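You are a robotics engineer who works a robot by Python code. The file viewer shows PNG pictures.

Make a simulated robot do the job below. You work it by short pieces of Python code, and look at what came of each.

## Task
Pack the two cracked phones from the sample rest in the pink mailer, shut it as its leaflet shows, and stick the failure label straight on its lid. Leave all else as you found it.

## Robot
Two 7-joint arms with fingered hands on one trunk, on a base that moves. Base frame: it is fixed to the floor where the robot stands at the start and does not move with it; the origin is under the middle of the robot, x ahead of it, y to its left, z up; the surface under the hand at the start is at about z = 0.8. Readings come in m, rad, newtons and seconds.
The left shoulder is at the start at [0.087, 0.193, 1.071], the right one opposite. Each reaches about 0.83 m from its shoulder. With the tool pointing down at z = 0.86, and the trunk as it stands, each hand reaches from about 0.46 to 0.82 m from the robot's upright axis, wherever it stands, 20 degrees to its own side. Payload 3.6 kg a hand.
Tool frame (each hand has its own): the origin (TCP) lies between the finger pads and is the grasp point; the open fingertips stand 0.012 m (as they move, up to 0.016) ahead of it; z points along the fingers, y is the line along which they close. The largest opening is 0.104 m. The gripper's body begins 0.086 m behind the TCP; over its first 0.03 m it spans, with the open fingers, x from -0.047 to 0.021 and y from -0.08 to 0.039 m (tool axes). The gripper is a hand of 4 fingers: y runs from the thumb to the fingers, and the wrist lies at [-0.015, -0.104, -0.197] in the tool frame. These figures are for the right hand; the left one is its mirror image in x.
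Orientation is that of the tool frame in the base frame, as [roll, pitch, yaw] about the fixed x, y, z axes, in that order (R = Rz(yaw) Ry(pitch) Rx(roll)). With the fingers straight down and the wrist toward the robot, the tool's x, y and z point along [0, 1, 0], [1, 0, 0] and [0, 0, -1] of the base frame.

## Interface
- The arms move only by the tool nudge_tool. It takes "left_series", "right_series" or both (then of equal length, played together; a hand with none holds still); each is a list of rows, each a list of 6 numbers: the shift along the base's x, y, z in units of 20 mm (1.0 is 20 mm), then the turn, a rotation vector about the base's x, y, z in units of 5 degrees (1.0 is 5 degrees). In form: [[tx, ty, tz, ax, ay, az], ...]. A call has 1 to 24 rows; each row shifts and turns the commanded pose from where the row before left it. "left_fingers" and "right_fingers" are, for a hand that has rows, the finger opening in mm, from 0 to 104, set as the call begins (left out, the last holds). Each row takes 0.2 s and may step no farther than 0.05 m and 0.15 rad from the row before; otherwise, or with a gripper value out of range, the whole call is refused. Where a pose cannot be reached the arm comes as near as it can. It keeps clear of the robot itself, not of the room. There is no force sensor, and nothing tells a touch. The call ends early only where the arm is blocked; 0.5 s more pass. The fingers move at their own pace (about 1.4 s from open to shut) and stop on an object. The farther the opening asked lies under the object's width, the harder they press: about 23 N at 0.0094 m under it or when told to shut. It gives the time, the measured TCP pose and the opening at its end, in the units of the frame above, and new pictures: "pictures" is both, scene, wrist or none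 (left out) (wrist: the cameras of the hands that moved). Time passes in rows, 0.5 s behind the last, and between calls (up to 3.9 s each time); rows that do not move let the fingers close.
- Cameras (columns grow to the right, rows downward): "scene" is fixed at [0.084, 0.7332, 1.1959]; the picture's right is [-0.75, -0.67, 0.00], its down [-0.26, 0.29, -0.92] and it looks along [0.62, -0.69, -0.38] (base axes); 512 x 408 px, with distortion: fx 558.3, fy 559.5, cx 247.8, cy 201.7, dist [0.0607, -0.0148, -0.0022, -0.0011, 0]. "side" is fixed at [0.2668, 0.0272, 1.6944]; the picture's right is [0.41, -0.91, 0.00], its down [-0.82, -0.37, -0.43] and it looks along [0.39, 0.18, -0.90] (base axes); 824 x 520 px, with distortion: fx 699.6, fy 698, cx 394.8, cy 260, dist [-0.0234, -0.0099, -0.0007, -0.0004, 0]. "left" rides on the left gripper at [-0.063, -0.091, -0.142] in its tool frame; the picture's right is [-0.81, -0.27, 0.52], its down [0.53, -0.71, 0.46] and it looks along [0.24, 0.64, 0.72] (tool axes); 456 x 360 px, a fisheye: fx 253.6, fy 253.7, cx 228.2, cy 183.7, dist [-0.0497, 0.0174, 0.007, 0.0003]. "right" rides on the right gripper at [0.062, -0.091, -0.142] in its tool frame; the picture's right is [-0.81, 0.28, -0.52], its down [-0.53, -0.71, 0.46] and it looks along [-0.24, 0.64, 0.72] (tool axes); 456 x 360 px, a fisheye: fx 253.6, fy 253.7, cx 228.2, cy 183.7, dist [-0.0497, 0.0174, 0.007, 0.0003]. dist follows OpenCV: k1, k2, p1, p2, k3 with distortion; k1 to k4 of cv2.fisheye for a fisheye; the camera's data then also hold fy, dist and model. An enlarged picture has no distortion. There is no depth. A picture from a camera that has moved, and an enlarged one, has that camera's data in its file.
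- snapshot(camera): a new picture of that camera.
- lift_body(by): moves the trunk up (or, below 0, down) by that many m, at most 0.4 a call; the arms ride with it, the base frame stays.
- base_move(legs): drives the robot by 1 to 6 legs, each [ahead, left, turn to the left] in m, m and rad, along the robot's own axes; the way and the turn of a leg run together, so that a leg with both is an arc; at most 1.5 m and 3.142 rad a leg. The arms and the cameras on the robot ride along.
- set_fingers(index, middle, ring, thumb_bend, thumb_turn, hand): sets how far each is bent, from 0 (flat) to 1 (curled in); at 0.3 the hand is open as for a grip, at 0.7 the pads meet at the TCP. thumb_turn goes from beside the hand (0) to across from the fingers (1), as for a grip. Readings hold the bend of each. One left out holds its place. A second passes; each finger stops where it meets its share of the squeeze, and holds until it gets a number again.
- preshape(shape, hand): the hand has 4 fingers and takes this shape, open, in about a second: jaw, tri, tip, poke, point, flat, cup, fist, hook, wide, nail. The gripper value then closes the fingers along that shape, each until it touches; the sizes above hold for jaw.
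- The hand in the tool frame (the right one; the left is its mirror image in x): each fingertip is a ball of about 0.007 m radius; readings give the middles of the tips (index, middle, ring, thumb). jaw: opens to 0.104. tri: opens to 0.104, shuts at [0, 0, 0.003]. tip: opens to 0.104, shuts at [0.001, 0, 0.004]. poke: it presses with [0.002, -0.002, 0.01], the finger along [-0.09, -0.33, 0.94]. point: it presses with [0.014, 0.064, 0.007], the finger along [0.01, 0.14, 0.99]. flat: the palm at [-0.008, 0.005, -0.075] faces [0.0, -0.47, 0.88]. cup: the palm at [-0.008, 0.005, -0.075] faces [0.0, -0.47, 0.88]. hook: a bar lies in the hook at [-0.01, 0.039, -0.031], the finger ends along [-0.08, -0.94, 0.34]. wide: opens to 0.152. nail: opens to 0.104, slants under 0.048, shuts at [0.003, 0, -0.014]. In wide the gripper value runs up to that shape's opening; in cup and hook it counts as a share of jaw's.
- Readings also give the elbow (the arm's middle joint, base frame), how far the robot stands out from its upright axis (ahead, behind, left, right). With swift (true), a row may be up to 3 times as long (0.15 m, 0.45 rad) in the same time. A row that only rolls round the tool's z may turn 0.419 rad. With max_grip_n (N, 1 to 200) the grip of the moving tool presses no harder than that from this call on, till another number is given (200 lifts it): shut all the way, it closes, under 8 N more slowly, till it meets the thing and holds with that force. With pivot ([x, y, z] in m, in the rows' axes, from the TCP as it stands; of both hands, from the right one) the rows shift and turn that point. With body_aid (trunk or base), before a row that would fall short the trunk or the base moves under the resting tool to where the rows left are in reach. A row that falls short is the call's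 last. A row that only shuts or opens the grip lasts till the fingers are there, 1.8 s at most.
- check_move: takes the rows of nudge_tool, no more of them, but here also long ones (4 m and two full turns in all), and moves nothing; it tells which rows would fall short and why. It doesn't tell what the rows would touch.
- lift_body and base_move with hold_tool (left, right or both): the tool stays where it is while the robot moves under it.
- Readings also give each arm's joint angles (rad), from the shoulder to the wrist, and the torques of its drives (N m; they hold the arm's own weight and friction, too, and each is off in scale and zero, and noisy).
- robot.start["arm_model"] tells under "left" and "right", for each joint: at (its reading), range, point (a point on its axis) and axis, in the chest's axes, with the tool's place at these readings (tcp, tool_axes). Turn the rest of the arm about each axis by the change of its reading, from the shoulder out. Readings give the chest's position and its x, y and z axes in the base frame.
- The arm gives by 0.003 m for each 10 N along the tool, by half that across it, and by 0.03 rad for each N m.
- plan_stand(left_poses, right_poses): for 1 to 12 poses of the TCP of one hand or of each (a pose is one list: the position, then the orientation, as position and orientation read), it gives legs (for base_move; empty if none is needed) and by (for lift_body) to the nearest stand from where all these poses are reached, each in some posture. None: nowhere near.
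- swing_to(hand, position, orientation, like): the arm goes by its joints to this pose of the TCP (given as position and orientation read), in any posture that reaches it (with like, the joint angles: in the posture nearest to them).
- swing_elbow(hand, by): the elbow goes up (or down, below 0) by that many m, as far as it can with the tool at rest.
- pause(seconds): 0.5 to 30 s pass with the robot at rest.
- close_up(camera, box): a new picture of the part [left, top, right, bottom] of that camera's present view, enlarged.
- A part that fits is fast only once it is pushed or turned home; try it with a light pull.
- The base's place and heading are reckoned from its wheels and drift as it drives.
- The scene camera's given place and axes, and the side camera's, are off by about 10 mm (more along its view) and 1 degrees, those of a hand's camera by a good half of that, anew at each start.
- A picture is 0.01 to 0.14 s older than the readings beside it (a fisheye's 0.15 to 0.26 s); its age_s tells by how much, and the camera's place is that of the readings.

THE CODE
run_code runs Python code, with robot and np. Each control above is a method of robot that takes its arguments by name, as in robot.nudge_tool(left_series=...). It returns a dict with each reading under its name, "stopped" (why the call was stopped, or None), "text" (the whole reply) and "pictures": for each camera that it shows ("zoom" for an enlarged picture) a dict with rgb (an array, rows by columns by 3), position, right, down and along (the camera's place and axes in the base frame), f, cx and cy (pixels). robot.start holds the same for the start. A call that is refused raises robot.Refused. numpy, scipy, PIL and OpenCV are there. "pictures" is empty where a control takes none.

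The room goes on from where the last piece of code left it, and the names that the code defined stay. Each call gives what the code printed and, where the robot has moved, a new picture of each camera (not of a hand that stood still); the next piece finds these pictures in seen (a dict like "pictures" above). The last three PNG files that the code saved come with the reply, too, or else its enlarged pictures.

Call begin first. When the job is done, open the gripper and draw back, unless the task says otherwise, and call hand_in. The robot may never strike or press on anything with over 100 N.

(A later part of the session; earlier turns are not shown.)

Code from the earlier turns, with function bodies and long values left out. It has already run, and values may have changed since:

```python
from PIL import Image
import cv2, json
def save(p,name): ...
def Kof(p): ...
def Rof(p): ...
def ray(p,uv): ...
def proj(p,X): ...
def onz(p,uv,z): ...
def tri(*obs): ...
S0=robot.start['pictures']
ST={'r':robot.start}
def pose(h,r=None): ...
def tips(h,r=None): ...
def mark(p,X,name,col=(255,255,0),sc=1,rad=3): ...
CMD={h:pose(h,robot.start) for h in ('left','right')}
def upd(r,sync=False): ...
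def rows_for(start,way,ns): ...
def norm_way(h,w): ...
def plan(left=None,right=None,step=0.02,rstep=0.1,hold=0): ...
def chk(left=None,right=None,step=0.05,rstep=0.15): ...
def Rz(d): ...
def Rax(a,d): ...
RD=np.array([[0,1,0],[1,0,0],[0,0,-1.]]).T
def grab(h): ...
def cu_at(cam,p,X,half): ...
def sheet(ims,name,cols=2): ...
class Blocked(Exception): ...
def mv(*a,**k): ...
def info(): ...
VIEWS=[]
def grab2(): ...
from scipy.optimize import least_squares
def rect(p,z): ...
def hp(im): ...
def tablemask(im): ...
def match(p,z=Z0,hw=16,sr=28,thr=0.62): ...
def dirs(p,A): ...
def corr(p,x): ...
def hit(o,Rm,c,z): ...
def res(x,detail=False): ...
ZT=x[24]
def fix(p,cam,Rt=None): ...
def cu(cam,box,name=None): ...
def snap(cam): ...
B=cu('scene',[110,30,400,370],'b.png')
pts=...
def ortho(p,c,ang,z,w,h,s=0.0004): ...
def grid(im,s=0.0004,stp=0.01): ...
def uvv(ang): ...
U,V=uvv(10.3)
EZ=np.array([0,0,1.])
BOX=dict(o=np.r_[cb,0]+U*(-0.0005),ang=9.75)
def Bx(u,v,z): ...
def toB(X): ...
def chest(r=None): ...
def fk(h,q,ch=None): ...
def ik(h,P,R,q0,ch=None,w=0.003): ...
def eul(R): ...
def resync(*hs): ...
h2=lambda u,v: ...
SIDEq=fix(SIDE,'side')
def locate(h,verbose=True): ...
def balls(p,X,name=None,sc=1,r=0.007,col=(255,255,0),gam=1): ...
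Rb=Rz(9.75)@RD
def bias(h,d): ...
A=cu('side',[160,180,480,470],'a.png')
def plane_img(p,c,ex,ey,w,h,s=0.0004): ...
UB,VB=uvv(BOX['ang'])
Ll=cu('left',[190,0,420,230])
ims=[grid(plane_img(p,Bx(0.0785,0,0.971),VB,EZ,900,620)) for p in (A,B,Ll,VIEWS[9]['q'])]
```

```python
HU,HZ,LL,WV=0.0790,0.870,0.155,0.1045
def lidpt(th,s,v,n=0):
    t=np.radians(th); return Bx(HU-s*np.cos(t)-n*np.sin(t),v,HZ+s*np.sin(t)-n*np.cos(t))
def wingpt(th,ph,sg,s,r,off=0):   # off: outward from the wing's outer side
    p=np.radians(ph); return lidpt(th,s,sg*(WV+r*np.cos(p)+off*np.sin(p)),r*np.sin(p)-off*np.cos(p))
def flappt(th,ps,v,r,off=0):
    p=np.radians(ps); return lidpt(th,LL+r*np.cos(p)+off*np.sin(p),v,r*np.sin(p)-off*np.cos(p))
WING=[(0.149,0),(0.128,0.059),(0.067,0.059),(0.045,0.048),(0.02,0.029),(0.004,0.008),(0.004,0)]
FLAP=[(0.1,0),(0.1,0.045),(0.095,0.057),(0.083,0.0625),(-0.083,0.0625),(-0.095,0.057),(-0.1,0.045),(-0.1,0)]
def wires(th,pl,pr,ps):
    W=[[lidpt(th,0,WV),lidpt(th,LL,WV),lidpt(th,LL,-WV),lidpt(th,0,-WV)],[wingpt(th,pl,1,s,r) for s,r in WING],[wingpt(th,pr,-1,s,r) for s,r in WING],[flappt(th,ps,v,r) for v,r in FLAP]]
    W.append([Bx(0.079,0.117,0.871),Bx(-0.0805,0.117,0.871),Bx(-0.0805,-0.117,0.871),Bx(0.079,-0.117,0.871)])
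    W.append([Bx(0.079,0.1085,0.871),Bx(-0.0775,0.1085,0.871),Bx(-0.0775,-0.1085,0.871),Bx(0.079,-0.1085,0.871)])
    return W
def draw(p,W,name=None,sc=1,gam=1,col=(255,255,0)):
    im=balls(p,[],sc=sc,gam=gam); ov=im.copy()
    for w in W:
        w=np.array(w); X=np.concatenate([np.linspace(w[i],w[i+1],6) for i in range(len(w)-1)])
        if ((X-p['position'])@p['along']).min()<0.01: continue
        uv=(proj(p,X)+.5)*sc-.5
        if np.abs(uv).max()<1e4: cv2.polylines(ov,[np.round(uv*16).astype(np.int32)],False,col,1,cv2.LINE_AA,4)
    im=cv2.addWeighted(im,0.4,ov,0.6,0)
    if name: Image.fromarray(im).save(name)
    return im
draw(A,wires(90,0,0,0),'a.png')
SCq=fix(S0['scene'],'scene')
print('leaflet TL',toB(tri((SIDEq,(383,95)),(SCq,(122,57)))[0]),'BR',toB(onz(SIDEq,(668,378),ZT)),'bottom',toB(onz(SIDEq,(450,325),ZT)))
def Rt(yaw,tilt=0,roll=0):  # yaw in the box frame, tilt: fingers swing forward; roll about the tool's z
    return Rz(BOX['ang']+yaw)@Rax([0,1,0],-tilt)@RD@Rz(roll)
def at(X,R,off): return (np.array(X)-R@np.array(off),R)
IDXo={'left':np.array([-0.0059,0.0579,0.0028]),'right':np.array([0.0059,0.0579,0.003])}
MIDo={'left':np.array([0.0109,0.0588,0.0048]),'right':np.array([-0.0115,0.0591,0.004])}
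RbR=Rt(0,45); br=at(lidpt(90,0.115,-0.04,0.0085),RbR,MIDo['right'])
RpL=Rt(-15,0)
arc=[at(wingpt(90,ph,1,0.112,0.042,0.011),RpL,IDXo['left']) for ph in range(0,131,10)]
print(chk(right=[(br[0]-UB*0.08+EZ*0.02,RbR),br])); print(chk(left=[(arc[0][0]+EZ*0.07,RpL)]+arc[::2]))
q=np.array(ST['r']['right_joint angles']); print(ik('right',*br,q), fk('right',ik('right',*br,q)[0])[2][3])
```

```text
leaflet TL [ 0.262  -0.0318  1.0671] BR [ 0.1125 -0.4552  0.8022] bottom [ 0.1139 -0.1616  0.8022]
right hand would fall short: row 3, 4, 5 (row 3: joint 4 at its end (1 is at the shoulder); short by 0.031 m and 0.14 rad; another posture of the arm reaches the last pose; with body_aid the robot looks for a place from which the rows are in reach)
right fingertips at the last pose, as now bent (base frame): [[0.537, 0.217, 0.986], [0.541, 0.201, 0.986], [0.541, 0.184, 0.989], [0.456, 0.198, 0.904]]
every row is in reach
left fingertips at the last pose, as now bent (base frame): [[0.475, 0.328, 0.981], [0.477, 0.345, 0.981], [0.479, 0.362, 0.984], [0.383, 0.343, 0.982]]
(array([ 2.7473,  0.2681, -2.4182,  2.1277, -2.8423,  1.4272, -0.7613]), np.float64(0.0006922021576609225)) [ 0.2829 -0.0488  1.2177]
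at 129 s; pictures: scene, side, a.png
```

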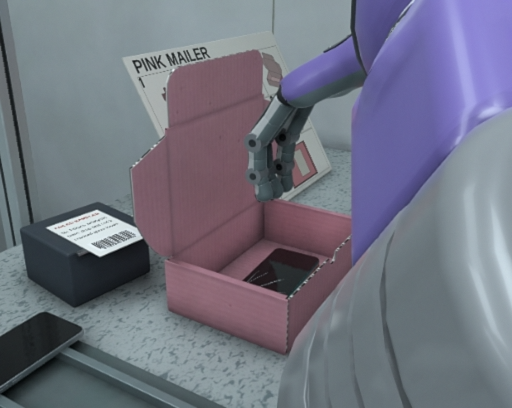

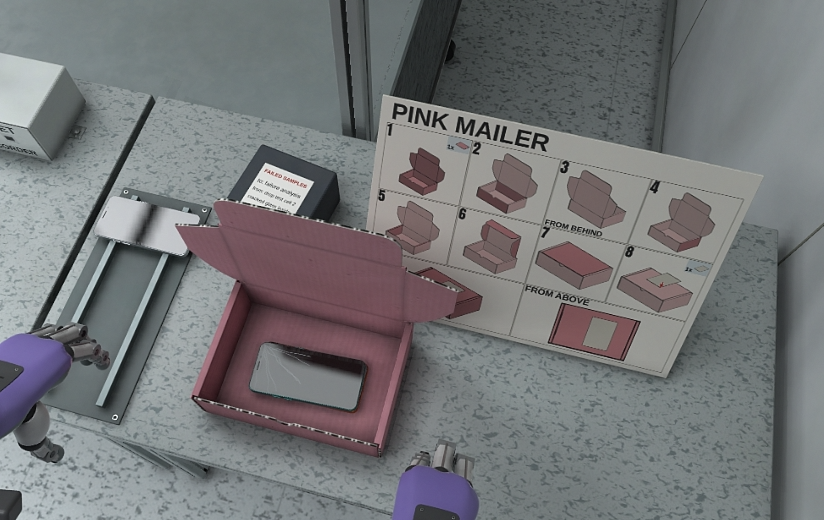

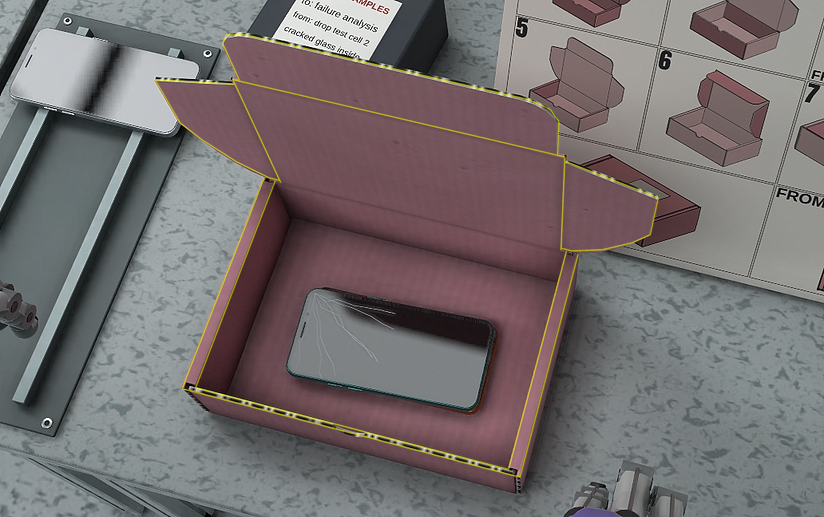

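```python
for yaw,tl in ((0,25),(10,25),(15,30)):
    RbR=Rt(yaw,tl); br=at(lidpt(90,0.115,-0.04,0.0085),RbR,MIDo['right'])
    print(yaw,tl,chk(right=[(br[0]-UB*0.05+EZ*0.02,RbR),br])); print(ik('right',*br,q), toB(fk('right',ik('right',*br,q)[0])[2][[3,5]]))
```

```text
0 25 every row is in reach
right fingertips at the last pose, as now bent (base frame): [[0.537, 0.217, 0.986], [0.541, 0.201, 0.986], [0.542, 0.184, 0.989], [0.433, 0.194, 0.937]]
(array([ 2.2295,  0.5865, -1.5395,  2.0504, -2.5743,  1.4984, -1.6482]), np.float64(7.37252224774171e-05)) [[-0.2204 -0.3269  1.0864]
 [-0.1627 -0.0436  1.0984]]
10 25 every row is in reach
right fingertips at the last pose, as now bent (base frame): [[0.534, 0.217, 0.986], [0.541, 0.201, 0.986], [0.545, 0.184, 0.989], [0.436, 0.176, 0.937]]
(array([ 2.1734,  0.7116, -1.4749,  2.0885, -2.5512,  1.2956, -1.8224]), np.float64(7.165980831875859e-05)) [[-0.2405 -0.3604  1.0727]
 [-0.1585 -0.084   1.0984]]
15 30 every row is in reach
right fingertips at the last pose, as now bent (base frame): [[0.533, 0.216, 0.986], [0.541, 0.201, 0.986], [0.546, 0.185, 0.989], [0.443, 0.168, 0.928]]
(array([ 2.0919,  0.7869, -1.4506,  2.1307, -2.6712,  1.1625, -1.8582]), np.float64(9.316589862156672e-05)) [[-0.2553 -0.3792  1.0538]
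 [-0.1625 -0.1061  1.0777]]
at 129 s; pictures: scene, side
```

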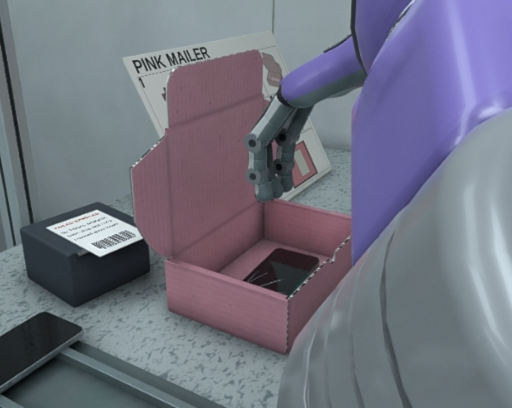

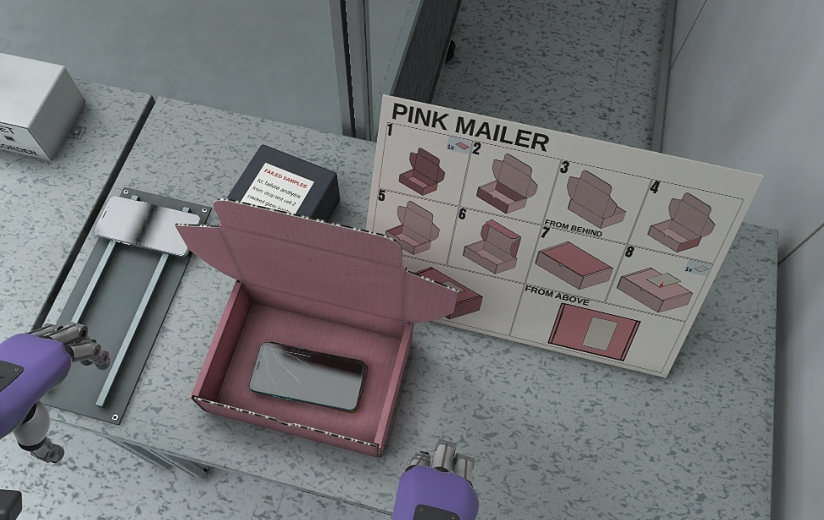

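```python
def brace(h,R,s,v,gap=0.001,th=90):
    off=np.array(ST['r'][h+'_fingertips'])[:3]; n=lidpt(th,0,0,1)-lidpt(th,0,0,0)
    P=lidpt(th,s,v,0.007+gap)-R@off[1]
    d=((P+off@R.T-lidpt(th,0,0))@n).min()-0.007-gap
    return (P-n*d,R)
RbR=Rt(10,25); br=brace('right',RbR,0.115,-0.04,0.002)
mv(right=[(br[0]-UB*0.06+EZ*0.02,RbR),(br[0]-UB*0.02,RbR)],step=0.02); resync('right')
mv(right=br,step=0.007)
a0=at(wingpt(90,0,1,0.112,0.042,0.018),RpL,IDXo['left'])
mv(left=[(Bx(-0.06,0.19,1.06),RpL),(a0[0]+EZ*0.07,RpL)],lf=104,step=0.02)
mv(left=a0,step=0.012); info()
print(toB(tips('left')),toB(tips('right')))
A=cu('side',[120,160,480,470]); draw(A,wires(90,0,0,0),'a.png')
```

```text
right at [0.4642 0.1888 0.9659] err mm [-0.7 -1.   2.3] rot err deg [ 0.1  0.  -0.5] grip 0.1037
right at [0.4847 0.1942 0.9627] err mm [ 0.1  1.  -0.9] rot err deg [ 0.2  0.1 -0. ] grip 0.1037
left at [0.4802 0.4023 1.0525] err mm [ 0.   1.4 -2.3] rot err deg [-0.  -0.  -0.1] grip 0.0987
left at [0.4805 0.401  0.9839] err mm [ 0.3  0.1 -0.9] rot err deg [-0.1 -0.3  0. ] grip 0.0987
left_elbow [0.1527, 0.5793, 1.0766]
right_elbow [0.2873, -0.1692, 1.0825]
stands out [0.706, 0.283, 0.457, 0.437]
robot x, y, heading [-0.1121, 0.1427, 0.173]
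chest position [-0.043, 0.1536, 1.0879]
left_joint angles [2.122, 0.731, -1.169, 1.618, 1.197, -1.4, 0.571]
right_joint angles [2.185, 0.716, -1.522, 2.096, -2.569, 1.279, -1.782]
[[ 0.0978  0.1462  0.9806]
 [ 0.1025  0.163   0.9802]
 [ 0.1073  0.1789  0.9835]
 [-0.0143  0.1823  0.9812]] [[ 0.0641 -0.0224  0.9843]
 [ 0.0685 -0.0393  0.9838]
 [ 0.0703 -0.056   0.9872]
 [-0.0403 -0.0467  0.9358]]
at 138 s; pictures: scene, right, left, side, a.png
```

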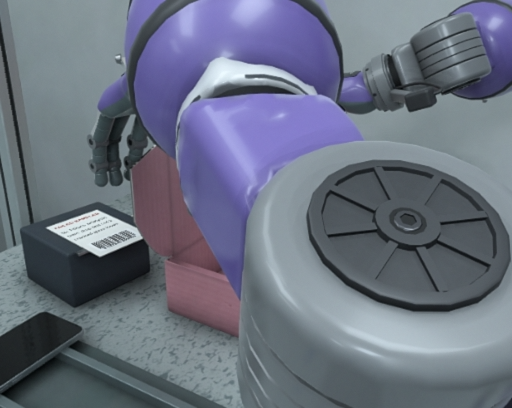

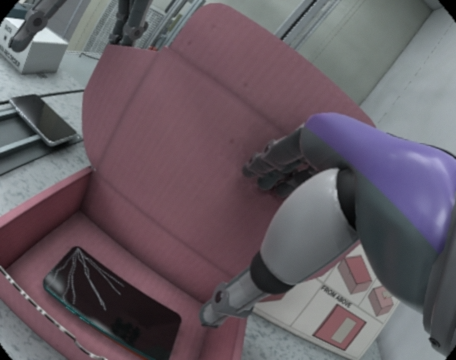

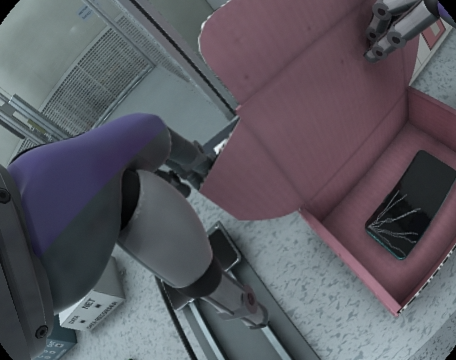

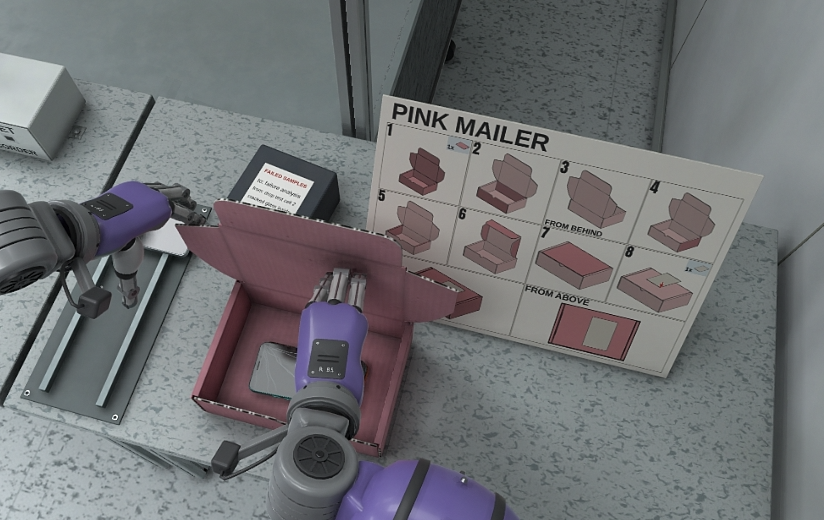

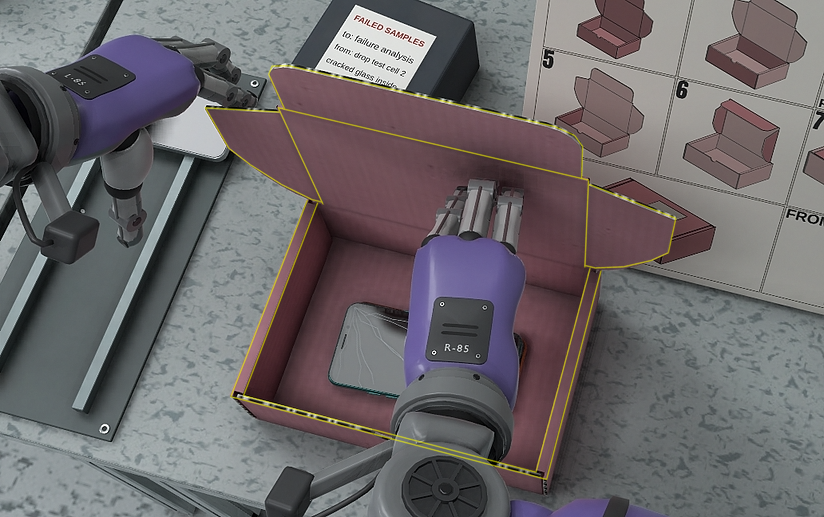

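```python
RbR=Rt(24,25); br=brace('right',RbR,0.115,0.035,0.0015)
mv(right=[(CMD['right'][0]-UB*0.012,None),(br[0]-UB*0.012,RbR),br],step=0.012)
def warc(sg,h,R,phs,th=90,s=0.112,r=0.042,off=0.011): 
    o=np.array(ST['r'][h+'_fingertips'])[0]
    return [at(wingpt(th,ph,sg,s,r,off),R,o) for ph in phs]
mv(left=warc(1,'left',RpL,range(0,46,5)),step=0.008)
print(toB(tips('left')),toB(tips('right')))
A=cu('side',[120,160,480,470]); draw(A,wires(90,45,0,0),'a.png')
```

```text
right at [0.4708 0.2534 0.9621] err mm [-1.3  0.2 -1.5] rot err deg [-0.2  0.   0.3] grip 0.1037
left at [0.4416 0.3908 0.9845] err mm [ 0.5  0.8 -1.1] rot err deg [ 0.  -0.2  0.2] grip 0.0966
[[ 0.0555  0.1436  0.9814]
 [ 0.0624  0.1597  0.9807]
 [ 0.0672  0.1756  0.9841]
 [-0.0549  0.1788  0.982 ]] [[ 0.0545  0.0507  0.984 ]
 [ 0.063   0.0355  0.9836]
 [ 0.0687  0.0197  0.987 ]
 [-0.0407  0.0014  0.9354]]
at 142 s; pictures: scene, right, left, side, a.png
```

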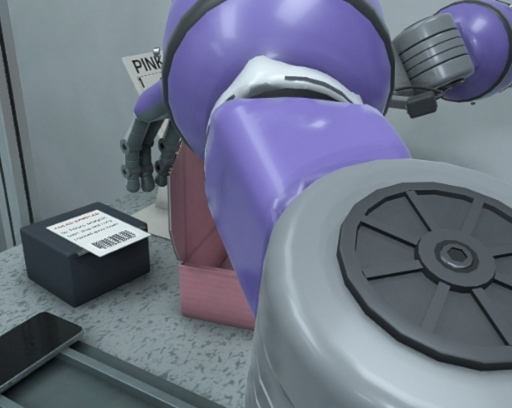

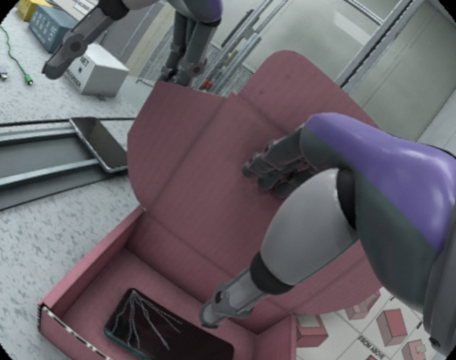

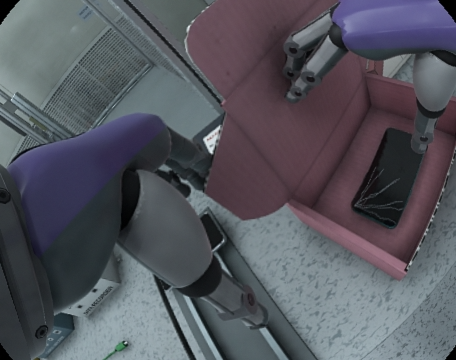

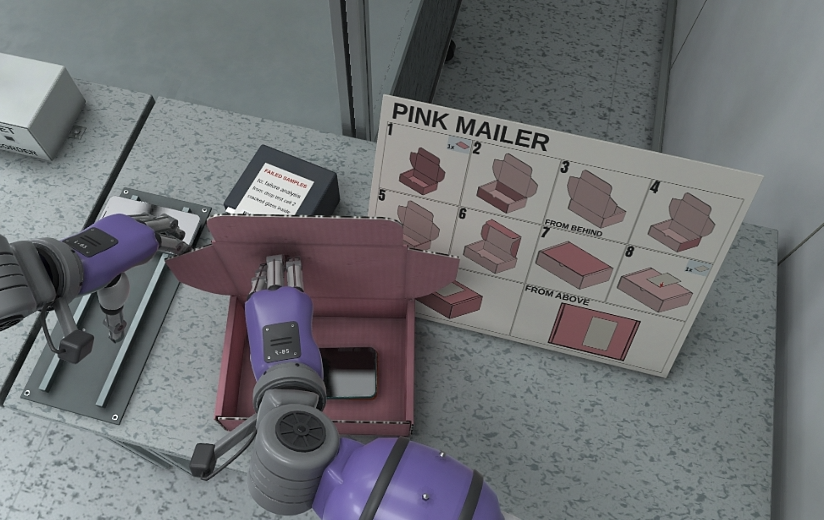

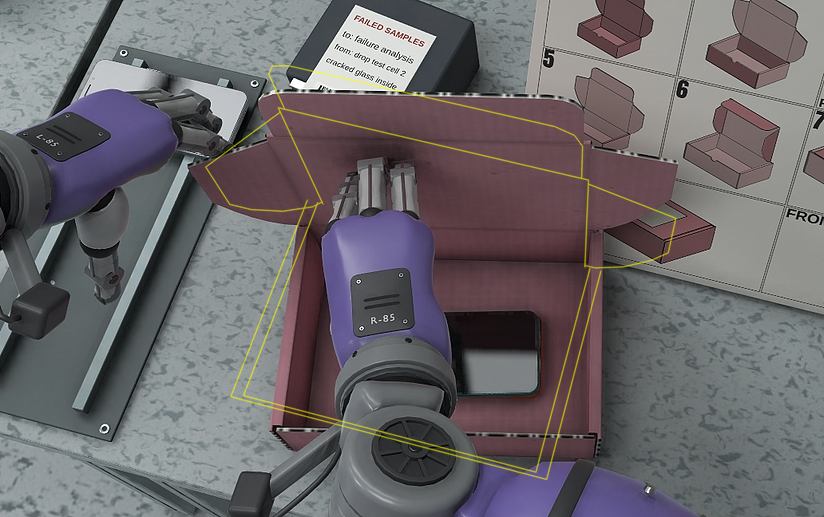

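```python
A1=A
Pl=CMD['left'][0]+UB*0.018+VB*0.012
mv(left=[(Pl,None),(Pl+VB*0.01+EZ*0.075,None)],step=0.01)
mv(right=[(CMD['right'][0]-UB*0.04,None),(Bx(-0.06,-0.12,1.0),Rt(10,10))],left=[(Bx(-0.02,0.22,1.06),None),(Bx(-0.14,0.17,1.04),Rt(0,0))],step=0.02)
A=cu('side',[160,180,480,470],'a.png'); B=cu('scene',[110,30,400,370],'b.png')
```

```text
left at [0.4537 0.4137 1.0616] err mm [-1.4 -1.1  1. ] rot err deg [ 0.1 -0.  -0.2] grip 0.1029
left at [0.3011 0.3736 1.0399] err mm [ 1.4  0.9 -0.1] rot err deg [ 0.1 -0.  -0.1] grip 0.1029
right at [0.4264 0.0999 0.9981] err mm [-1.3 -0.6 -1.9] rot err deg [-0.  -0.3  0.3] grip 0.104
at 149 s; pictures: scene, right, left, side, a.png, b.png
```

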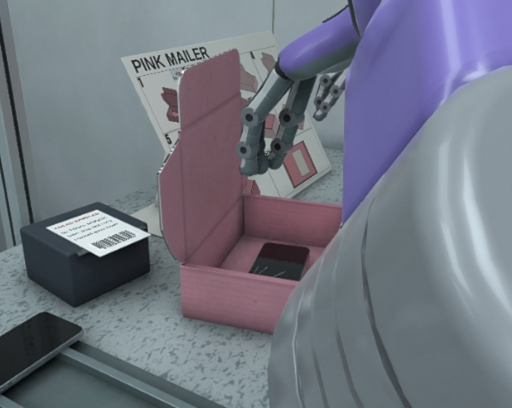

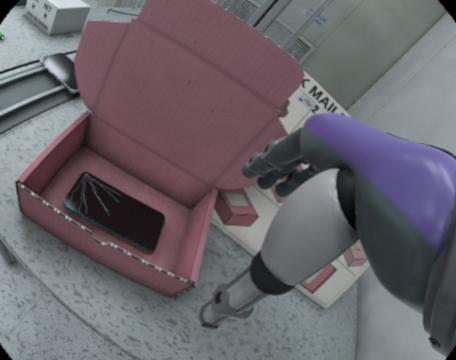

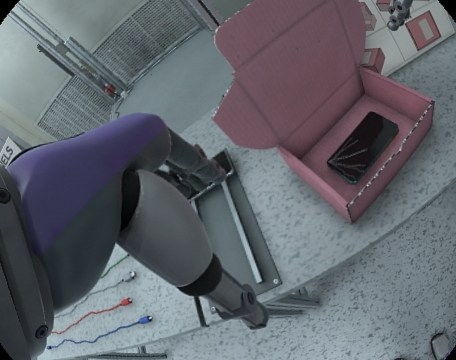

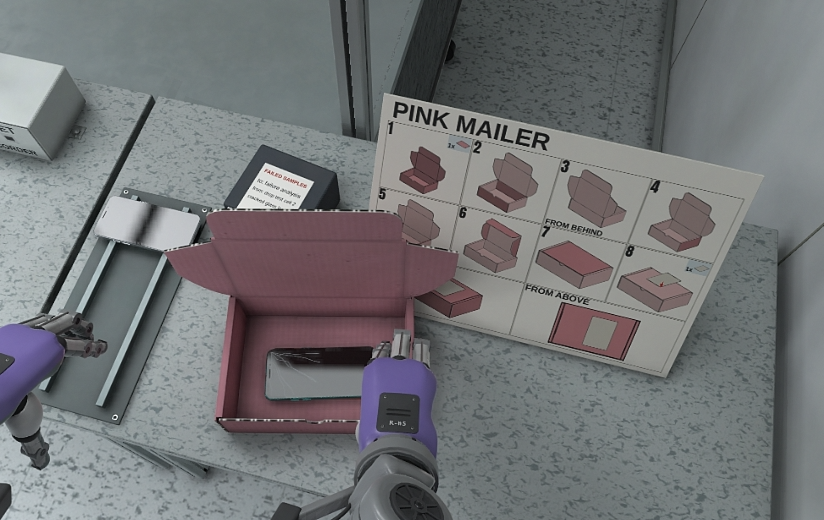

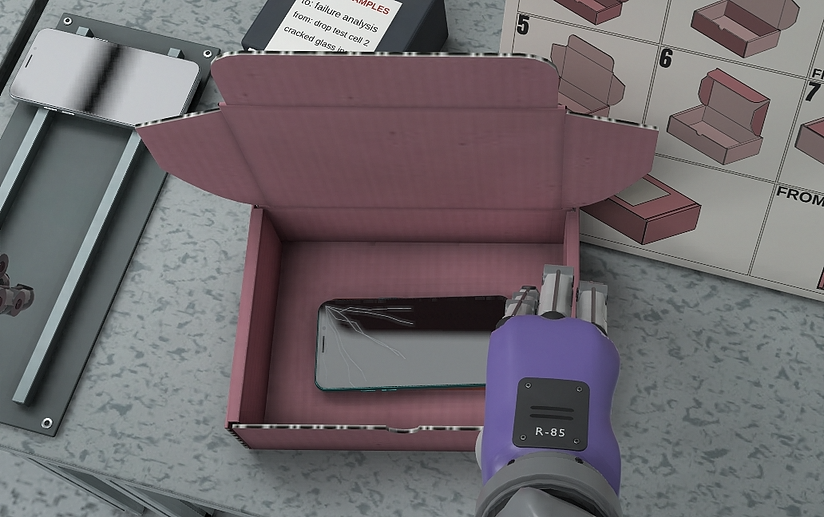

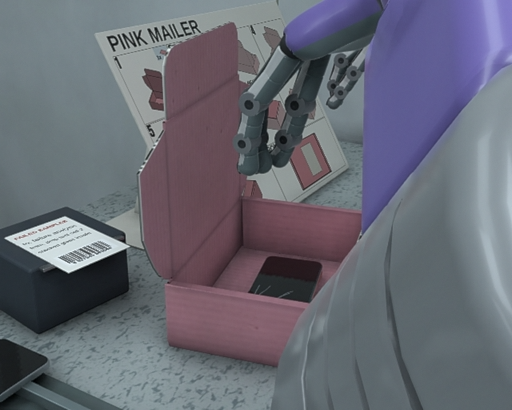

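```python
BOX0=dict(BOX); STATE=dict(th=90.,pl=0.,pr=0.,ps=0.)
def named(k,S):
    th,pl,pr,ps=S['th'],S['pl'],S['pr'],S['ps']
    return {'FL':lambda:Bx(-0.0800,0.1165,0.871),'FR':lambda:Bx(-0.0800,-0.1175,0.871),'BL':lambda:Bx(0.079,0.117,0.871),'BR':lambda:Bx(0.079,-0.117,0.871),
      'FLb':lambda:Bx(-0.08,0.1165,0.803),'FRb':lambda:Bx(-0.08,-0.117,0.803),'BLb':lambda:Bx(0.081,0.117,0.803),'notch':lambda:Bx(-0.079,0,0.8635),
      'wL':lambda:wingpt(th,pl,1,0.128,0.059,0.001),'wR':lambda:wingpt(th,pr,-1,0.128,0.059,0.001),'wLb':lambda:wingpt(th,pl,1,0.067,0.059,0.001),'wRb':lambda:wingpt(th,pr,-1,0.067,0.059,0.001),
      'lL':lambda:lidpt(th,LL,WV,-0.001),'lR':lambda:lidpt(th,LL,-WV,-0.001),'fL':lambda:flappt(th,ps,0.083,0.0625,0.001),'fR':lambda:flappt(th,ps,-0.083,0.0625,0.001)}[k]()
def fit(obs,free=('box','th','pl','pr','ps'),**init):
    STATE.update(init); o0=BOX['o'].copy(); a0=BOX['ang']; S0_=dict(STATE)
    def setx(x):
        if 'box' in free: BOX['o']=o0+np.r_[x[:2]/1000,0]; BOX['ang']=a0+x[2]
        for i,k in enumerate(('th','pl','pr','ps')):
            if k in free: STATE[k]=S0_[k]+x[3+i]
    def f(x):
        setx(x); r=[]
        for p,d in obs:
            for k,uv in d.items():
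                X=named(k,STATE); r+=list((proj(p,X)[0]-uv)/p['f']*np.linalg.norm(X-p['position'])*1000)
        return np.r_[r,x*0.01]
    s=least_squares(f,np.zeros(7),loss='soft_l1'); setx(s.x)
    global UB,VB; UB,VB=uvv(BOX['ang'])
    d=BOX['o']-BOX0['o']; u0,v0=uvv(BOX0['ang'])
    print('box du,dv mm',round(d@u0*1000,1),round(d@v0*1000,1),'dang',round(BOX['ang']-BOX0['ang'],1),{k:round(v,1) for k,v in STATE.items()},'res mm',np.round(s.fun[:-7],1))
def W_(): return wires(STATE['th'],STATE['pl'],STATE['pr'],STATE['ps'])
fit([(A,{'FL':(227,425),'BL':(252,206),'BR':(579,209),'wL':(136,126),'wR':(658,130),'lL':(221,106),'lR':(566,110)}),(B,{'BL':(164,281),'BLb':(168,344),'wL':(140,173),'lL':(165,120)})],free=('box','th','pl','pr'))
draw(A,W_(),'a.png'); draw(B,W_(),'b.png')
```

```text
box du,dv mm 8.2 -15.3 dang 13.7 {'th': np.float64(89.5), 'pl': np.float64(1.9), 'pr': np.float64(-0.5), 'ps': 0.0} res mm [-0.5  1.   0.8 -1.1  0.6 -0.3 -0.2  0.7  1.4 -0.  -0.2 -0.2  0.3 -0.   1.8  3.1 -1.3  0.3 -1.   1.3  0.1  2.6]
at 149 s; pictures: a.png, b.png
```

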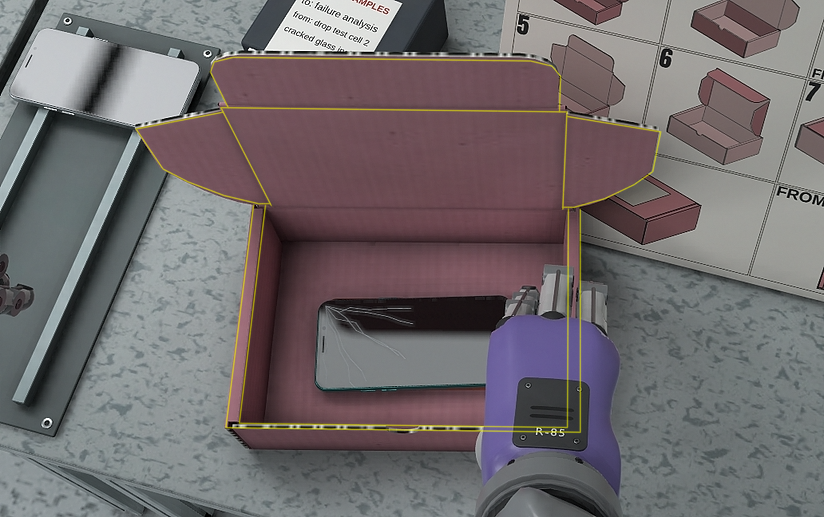

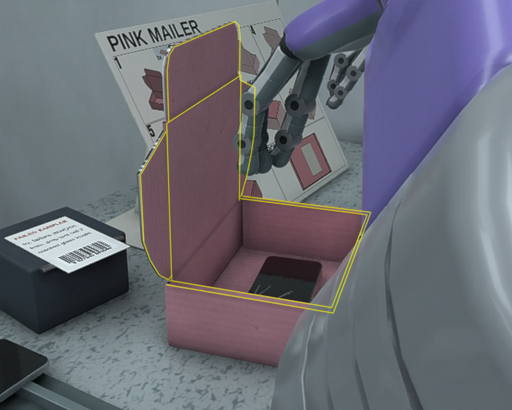

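```python
Rh=Rt(0,0); Ph=lidpt(STATE['th'],0.152,0.005,-0.0015)
way=[(Bx(-0.03,-0.05,1.125),Rh),(Ph+EZ*0.10,Rh),(Ph+EZ*0.03,Rh)]
print(chk(right=way+[(Ph,Rh)]))
mv(right=way[:2],rf=40,step=0.02,max_grip_n=200); 
mv(right=way[2],step=0.012); info(); print(toB(tips('right')))
A=cu('side',[160,150,480,440]); draw(A,W_(),'a.png')
```

```text
every row is in reach
right fingertips at the last pose, as now bent (base frame): [[0.598, 0.28, 1.017], [0.606, 0.265, 1.016], [0.614, 0.25, 1.02], [0.493, 0.228, 1.018]]
right at [0.5474 0.2519 1.1233] err mm [-0.5  0.6  1.3] rot err deg [-0.1  0.1  0.1] grip 0.0405
right at [0.5478 0.2516 1.0489] err mm [-0.1  0.3 -3.1] rot err deg [-0.1 -0.   0.1] grip 0.0405
left_elbow [0.1003, 0.6128, 1.1114]
right_elbow [0.3111, -0.0338, 1.1569]
stands out [0.734, 0.283, 0.499, 0.32]
robot x, y, heading [-0.1121, 0.1427, 0.173]
chest position [-0.0437, 0.1548, 1.0865]
left_joint angles [2.265, 0.927, -1.038, 2.283, 1.381, -1.833, 1.239]
right_joint angles [2.41, 0.271, -1.4, 1.157, -1.845, 1.37, -2.473]
[[ 0.1067  0.0115  1.0451]
 [ 0.1066 -0.006   1.0447]
 [ 0.1082 -0.0227  1.0492]
 [ 0.051   0.0055  1.0457]]
at 155 s; pictures: scene, right, side, a.png
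```

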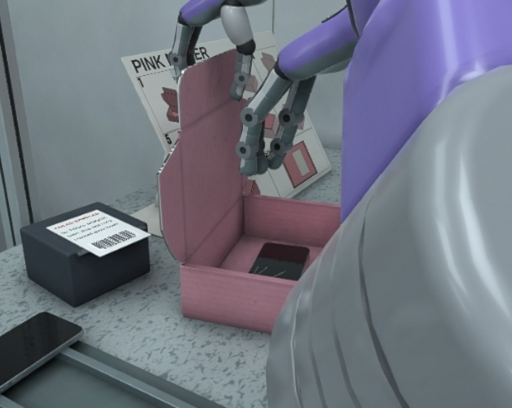

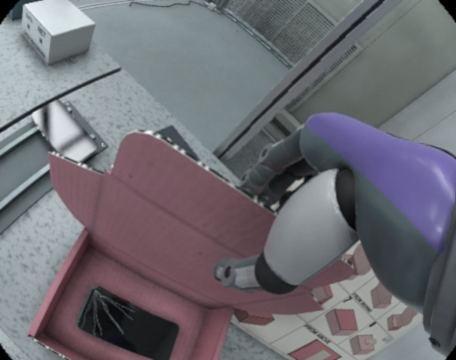

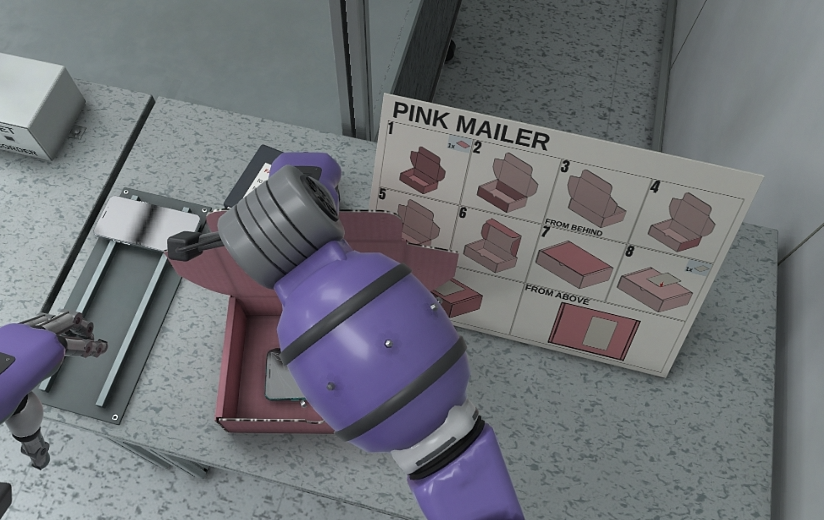

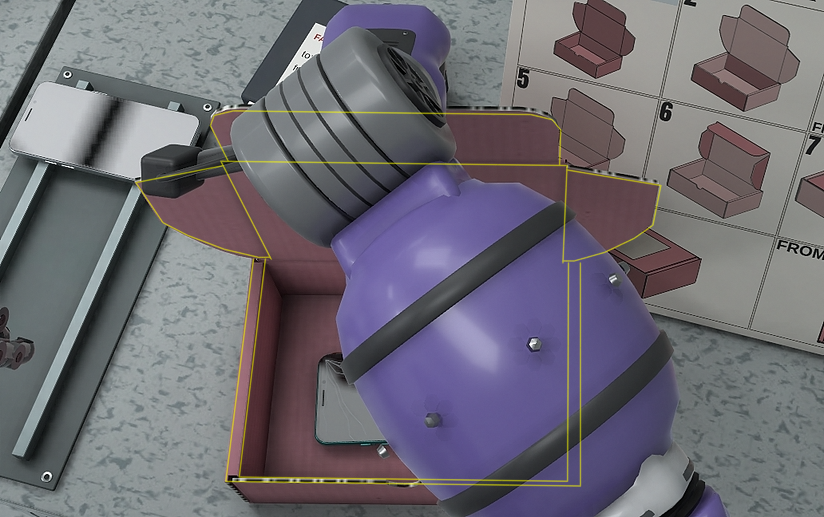

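```python
mv(right=(Ph+EZ*0.002,Rh),step=0.008)
b1=cu('scene',[140,0,290,150])
mv(right=(None,None),rf=0,hold=4); print(toB(tips('right')))
b2=cu('scene',[140,0,290,150]); sheet([draw(b1,W_()),draw(b2,W_())],'a.png')
```

```text
right at [0.5464 0.2517 1.0216] err mm [-1.5  0.4 -2.4] rot err deg [-0.1 -0.   0.1] grip 0.0405
right at [0.5476 0.2523 1.0219] err mm [-0.3  1.  -2.1] rot err deg [-0.  -0.1  0.4] grip 0.0003
[[ 0.0827  0.0145  1.0189]
 [ 0.0833 -0.0055  1.0181]
 [ 0.0835 -0.0223  1.0224]
 [ 0.0706  0.0067  1.0198]]
at 158 s; pictures: scene, right, side, a.png
```

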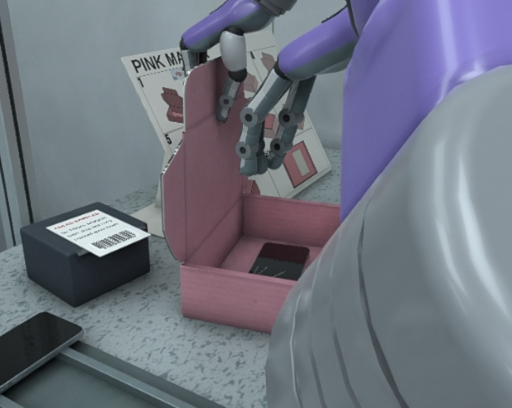

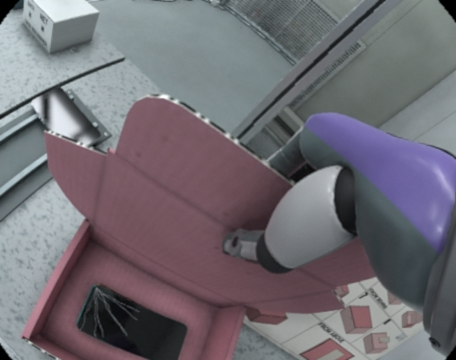

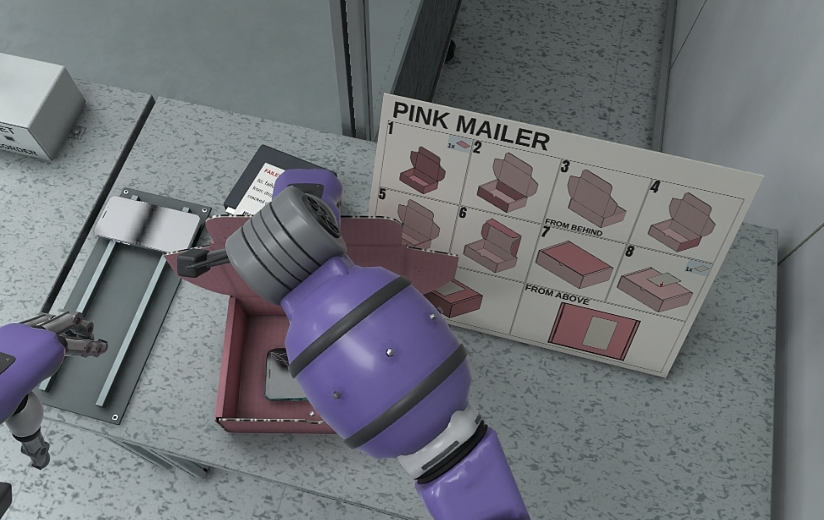

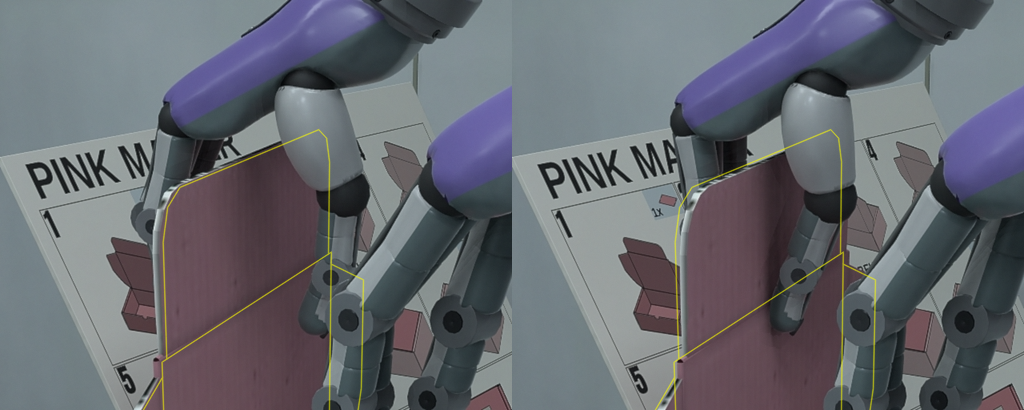

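```python
BOXc=dict(BOX); BOX.update(BOX0); UB,VB=uvv(BOX['ang'])
Rh=Rt(0,0); Ph=lidpt(90,0.154,0.005,-0.004)
mv(right=(Ph,Rh),step=0.003,rstep=0.025); print(toB(tips('right')))
A=cu('side',[160,180,480,470]); B=cu('scene',[110,30,400,370]); draw(A,W_(),'a.png'); draw(B,W_(),'b.png')
```

```text
right at [0.5477 0.2494 1.0212] err mm [ 0.2  1.5 -2.8] rot err deg [-0.1 -0.2  0.6] grip 0.0003
[[ 0.0867  0.015   1.0182]
 [ 0.0863 -0.0048  1.0175]
 [ 0.0872 -0.0217  1.0205]
 [ 0.0748  0.0077  1.0179]]
at 161 s; pictures: scene, right, side, a.png, b.png
```

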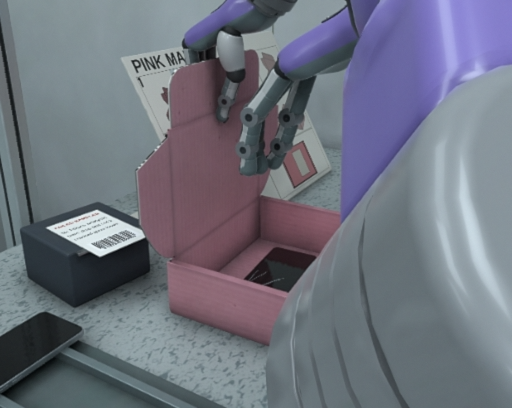

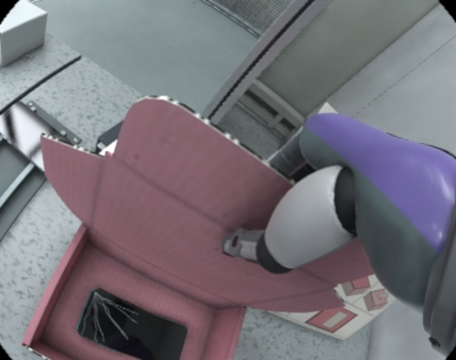

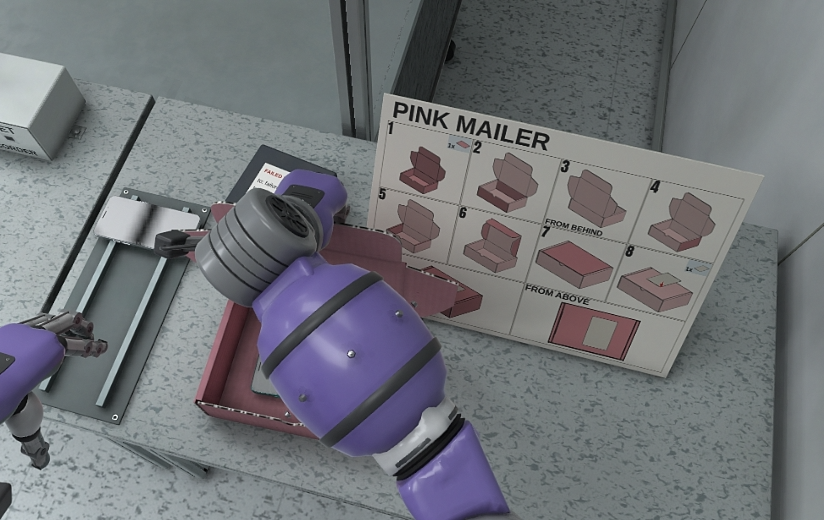

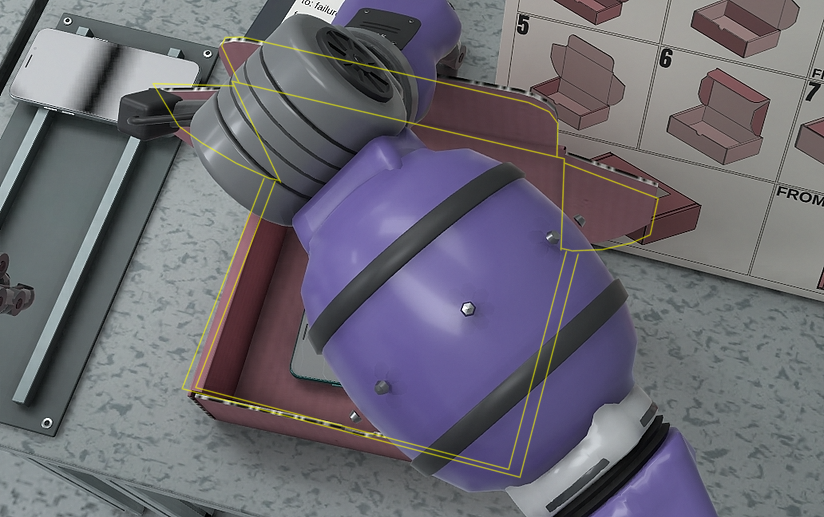

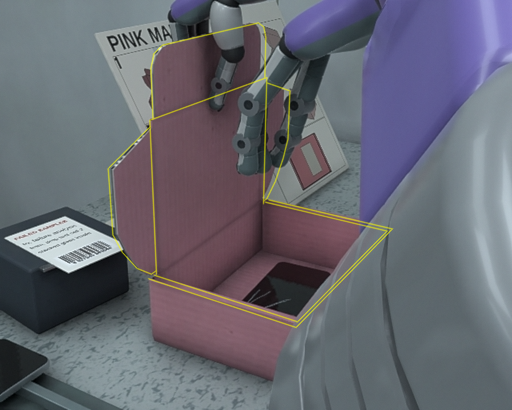

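```python
fit([(A,{'FL':(189,393),'wR':(659,185)}),(B,{'BL':(149,279),'BLb':(154,340),'wL':(111,170),'lL':(152,121)})],free=('box','th','pl'))
RpL=Rt(-20,0); th=STATE['th']
a0=at(wingpt(th,0,1,0.112,0.042,0.018),RpL,IDXo['left'])
full=[(Bx(-0.06,0.21,1.06),RpL),(a0[0]+EZ*0.06+VB*0.01,RpL),a0]+warc(1,'left',RpL,range(0,131,10),th=th)
print(chk(left=full))
mv(left=full[:2],step=0.02); mv(left=a0,step=0.012)
mv(left=warc(1,'left',RpL,range(0,51,5),th=th),step=0.008)
A=cu('side',[120,160,480,470]); draw(A,wires(th,50,0,0),'a.png')
Rr=snap('right'); draw(Rr,wires(th,50,0,0),'b.png',sc=2)
```

```text
box du,dv mm 2.2 -2.2 dang 2.5 {'th': np.float64(88.7), 'pl': np.float64(0.7), 'pr': np.float64(-0.5), 'ps': 0.0} res mm [ 0.2  0.6 -0.4  0.1  0.5  0.5 -2.9 -1.1  0.1 -0.5 -0.1 -0.3]
every row is in reach
left fingertips at the last pose, as now bent (base frame): [[0.486, 0.32, 0.981], [0.492, 0.337, 0.981], [0.495, 0.354, 0.984], [0.374, 0.342, 0.983]]
left at [0.4705 0.4151 1.0444] err mm [-1.   1.4 -0.8] rot err deg [0.1 0.1 0.1] grip 0.1029
left at [0.474  0.4045 0.9869] err mm [0.3 0.5 1.7] rot err deg [ 0.1 -0.  -0. ] grip 0.1029
left at [0.4332 0.3903 0.9836] err mm [-0.2  2.8 -0.9] rot err deg [0.1 0.1 0.3] grip 0.1015
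at 168 s; pictures: scene, left, side, a.png, b.png
```

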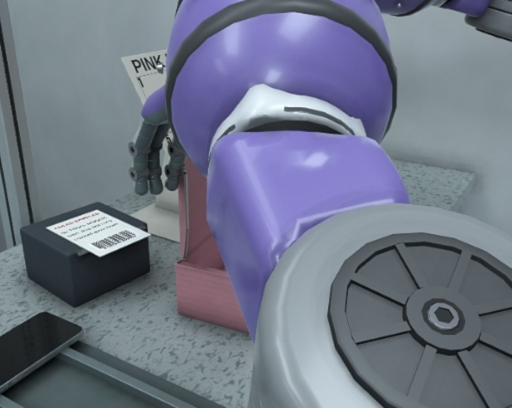

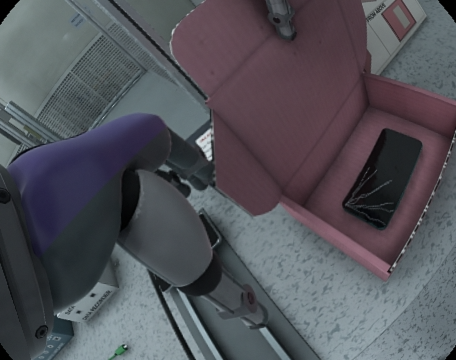

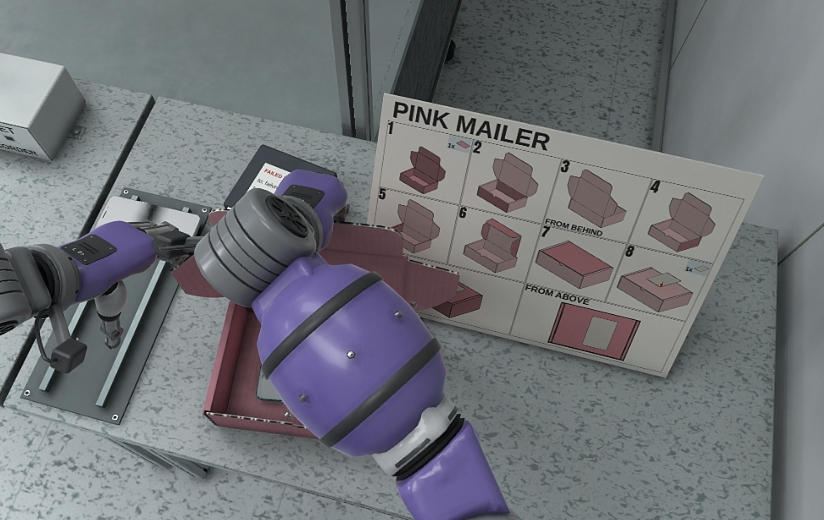

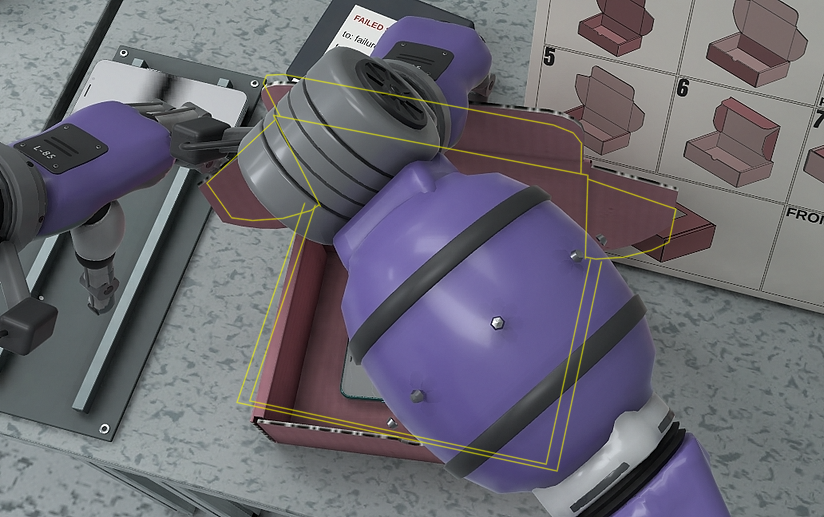

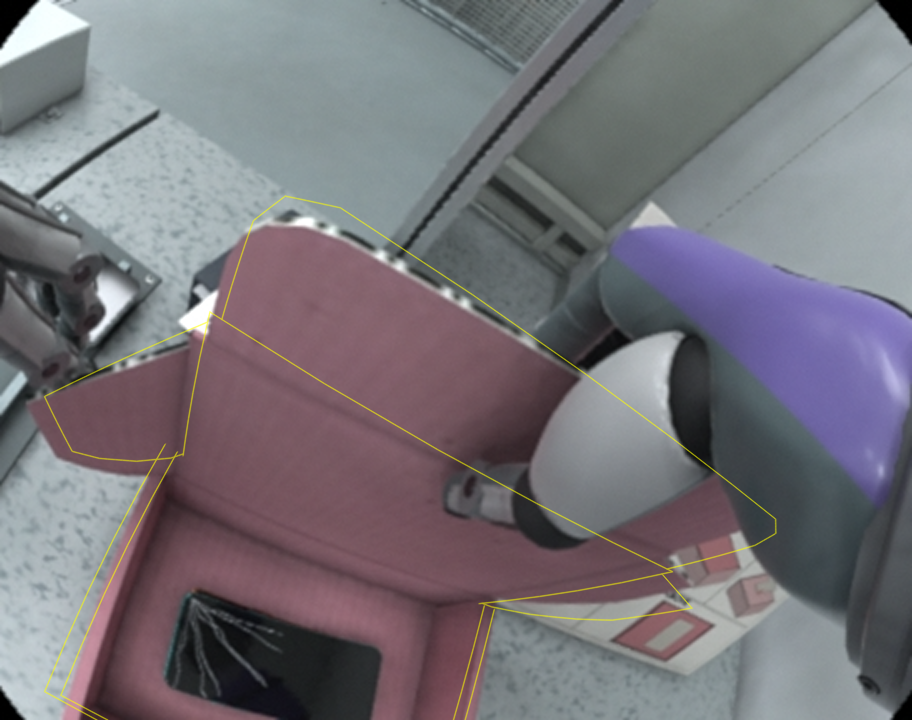

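```python
fit([(A,{'FL':(252,419),'wR':(678,189)}),(Rr,{'wL':h2(29,402),'lL':h2(196,330),'BL':h2(150,473)})],free=('box','th','pl'),pl=40)
th=STATE['th']
mv(left=warc(1,'left',RpL,range(50,91,5),th=th),step=0.008)
A=cu('side',[120,160,480,470]); draw(A,wires(th,90,0,0),'a.png')
Rr=snap('right'); draw(Rr,wires(th,90,0,0),'b.png',sc=2)
```

```text
box du,dv mm -1.8 -9.6 dang 7.4 {'th': np.float64(90.4), 'pl': np.float64(40.4), 'pr': np.float64(-0.5), 'ps': 0.0} res mm [-1.1  4.3  0.4 -0.4 -1.   0.1  0.5  0.3  2.4 -4.6]
left at [0.4143 0.357  0.9861] err mm [ 0.5  3.  -0.6] rot err deg [0.1 0.2 0.3] grip 0.1013
at 170 s; pictures: scene, left, side, a.png, b.png
```

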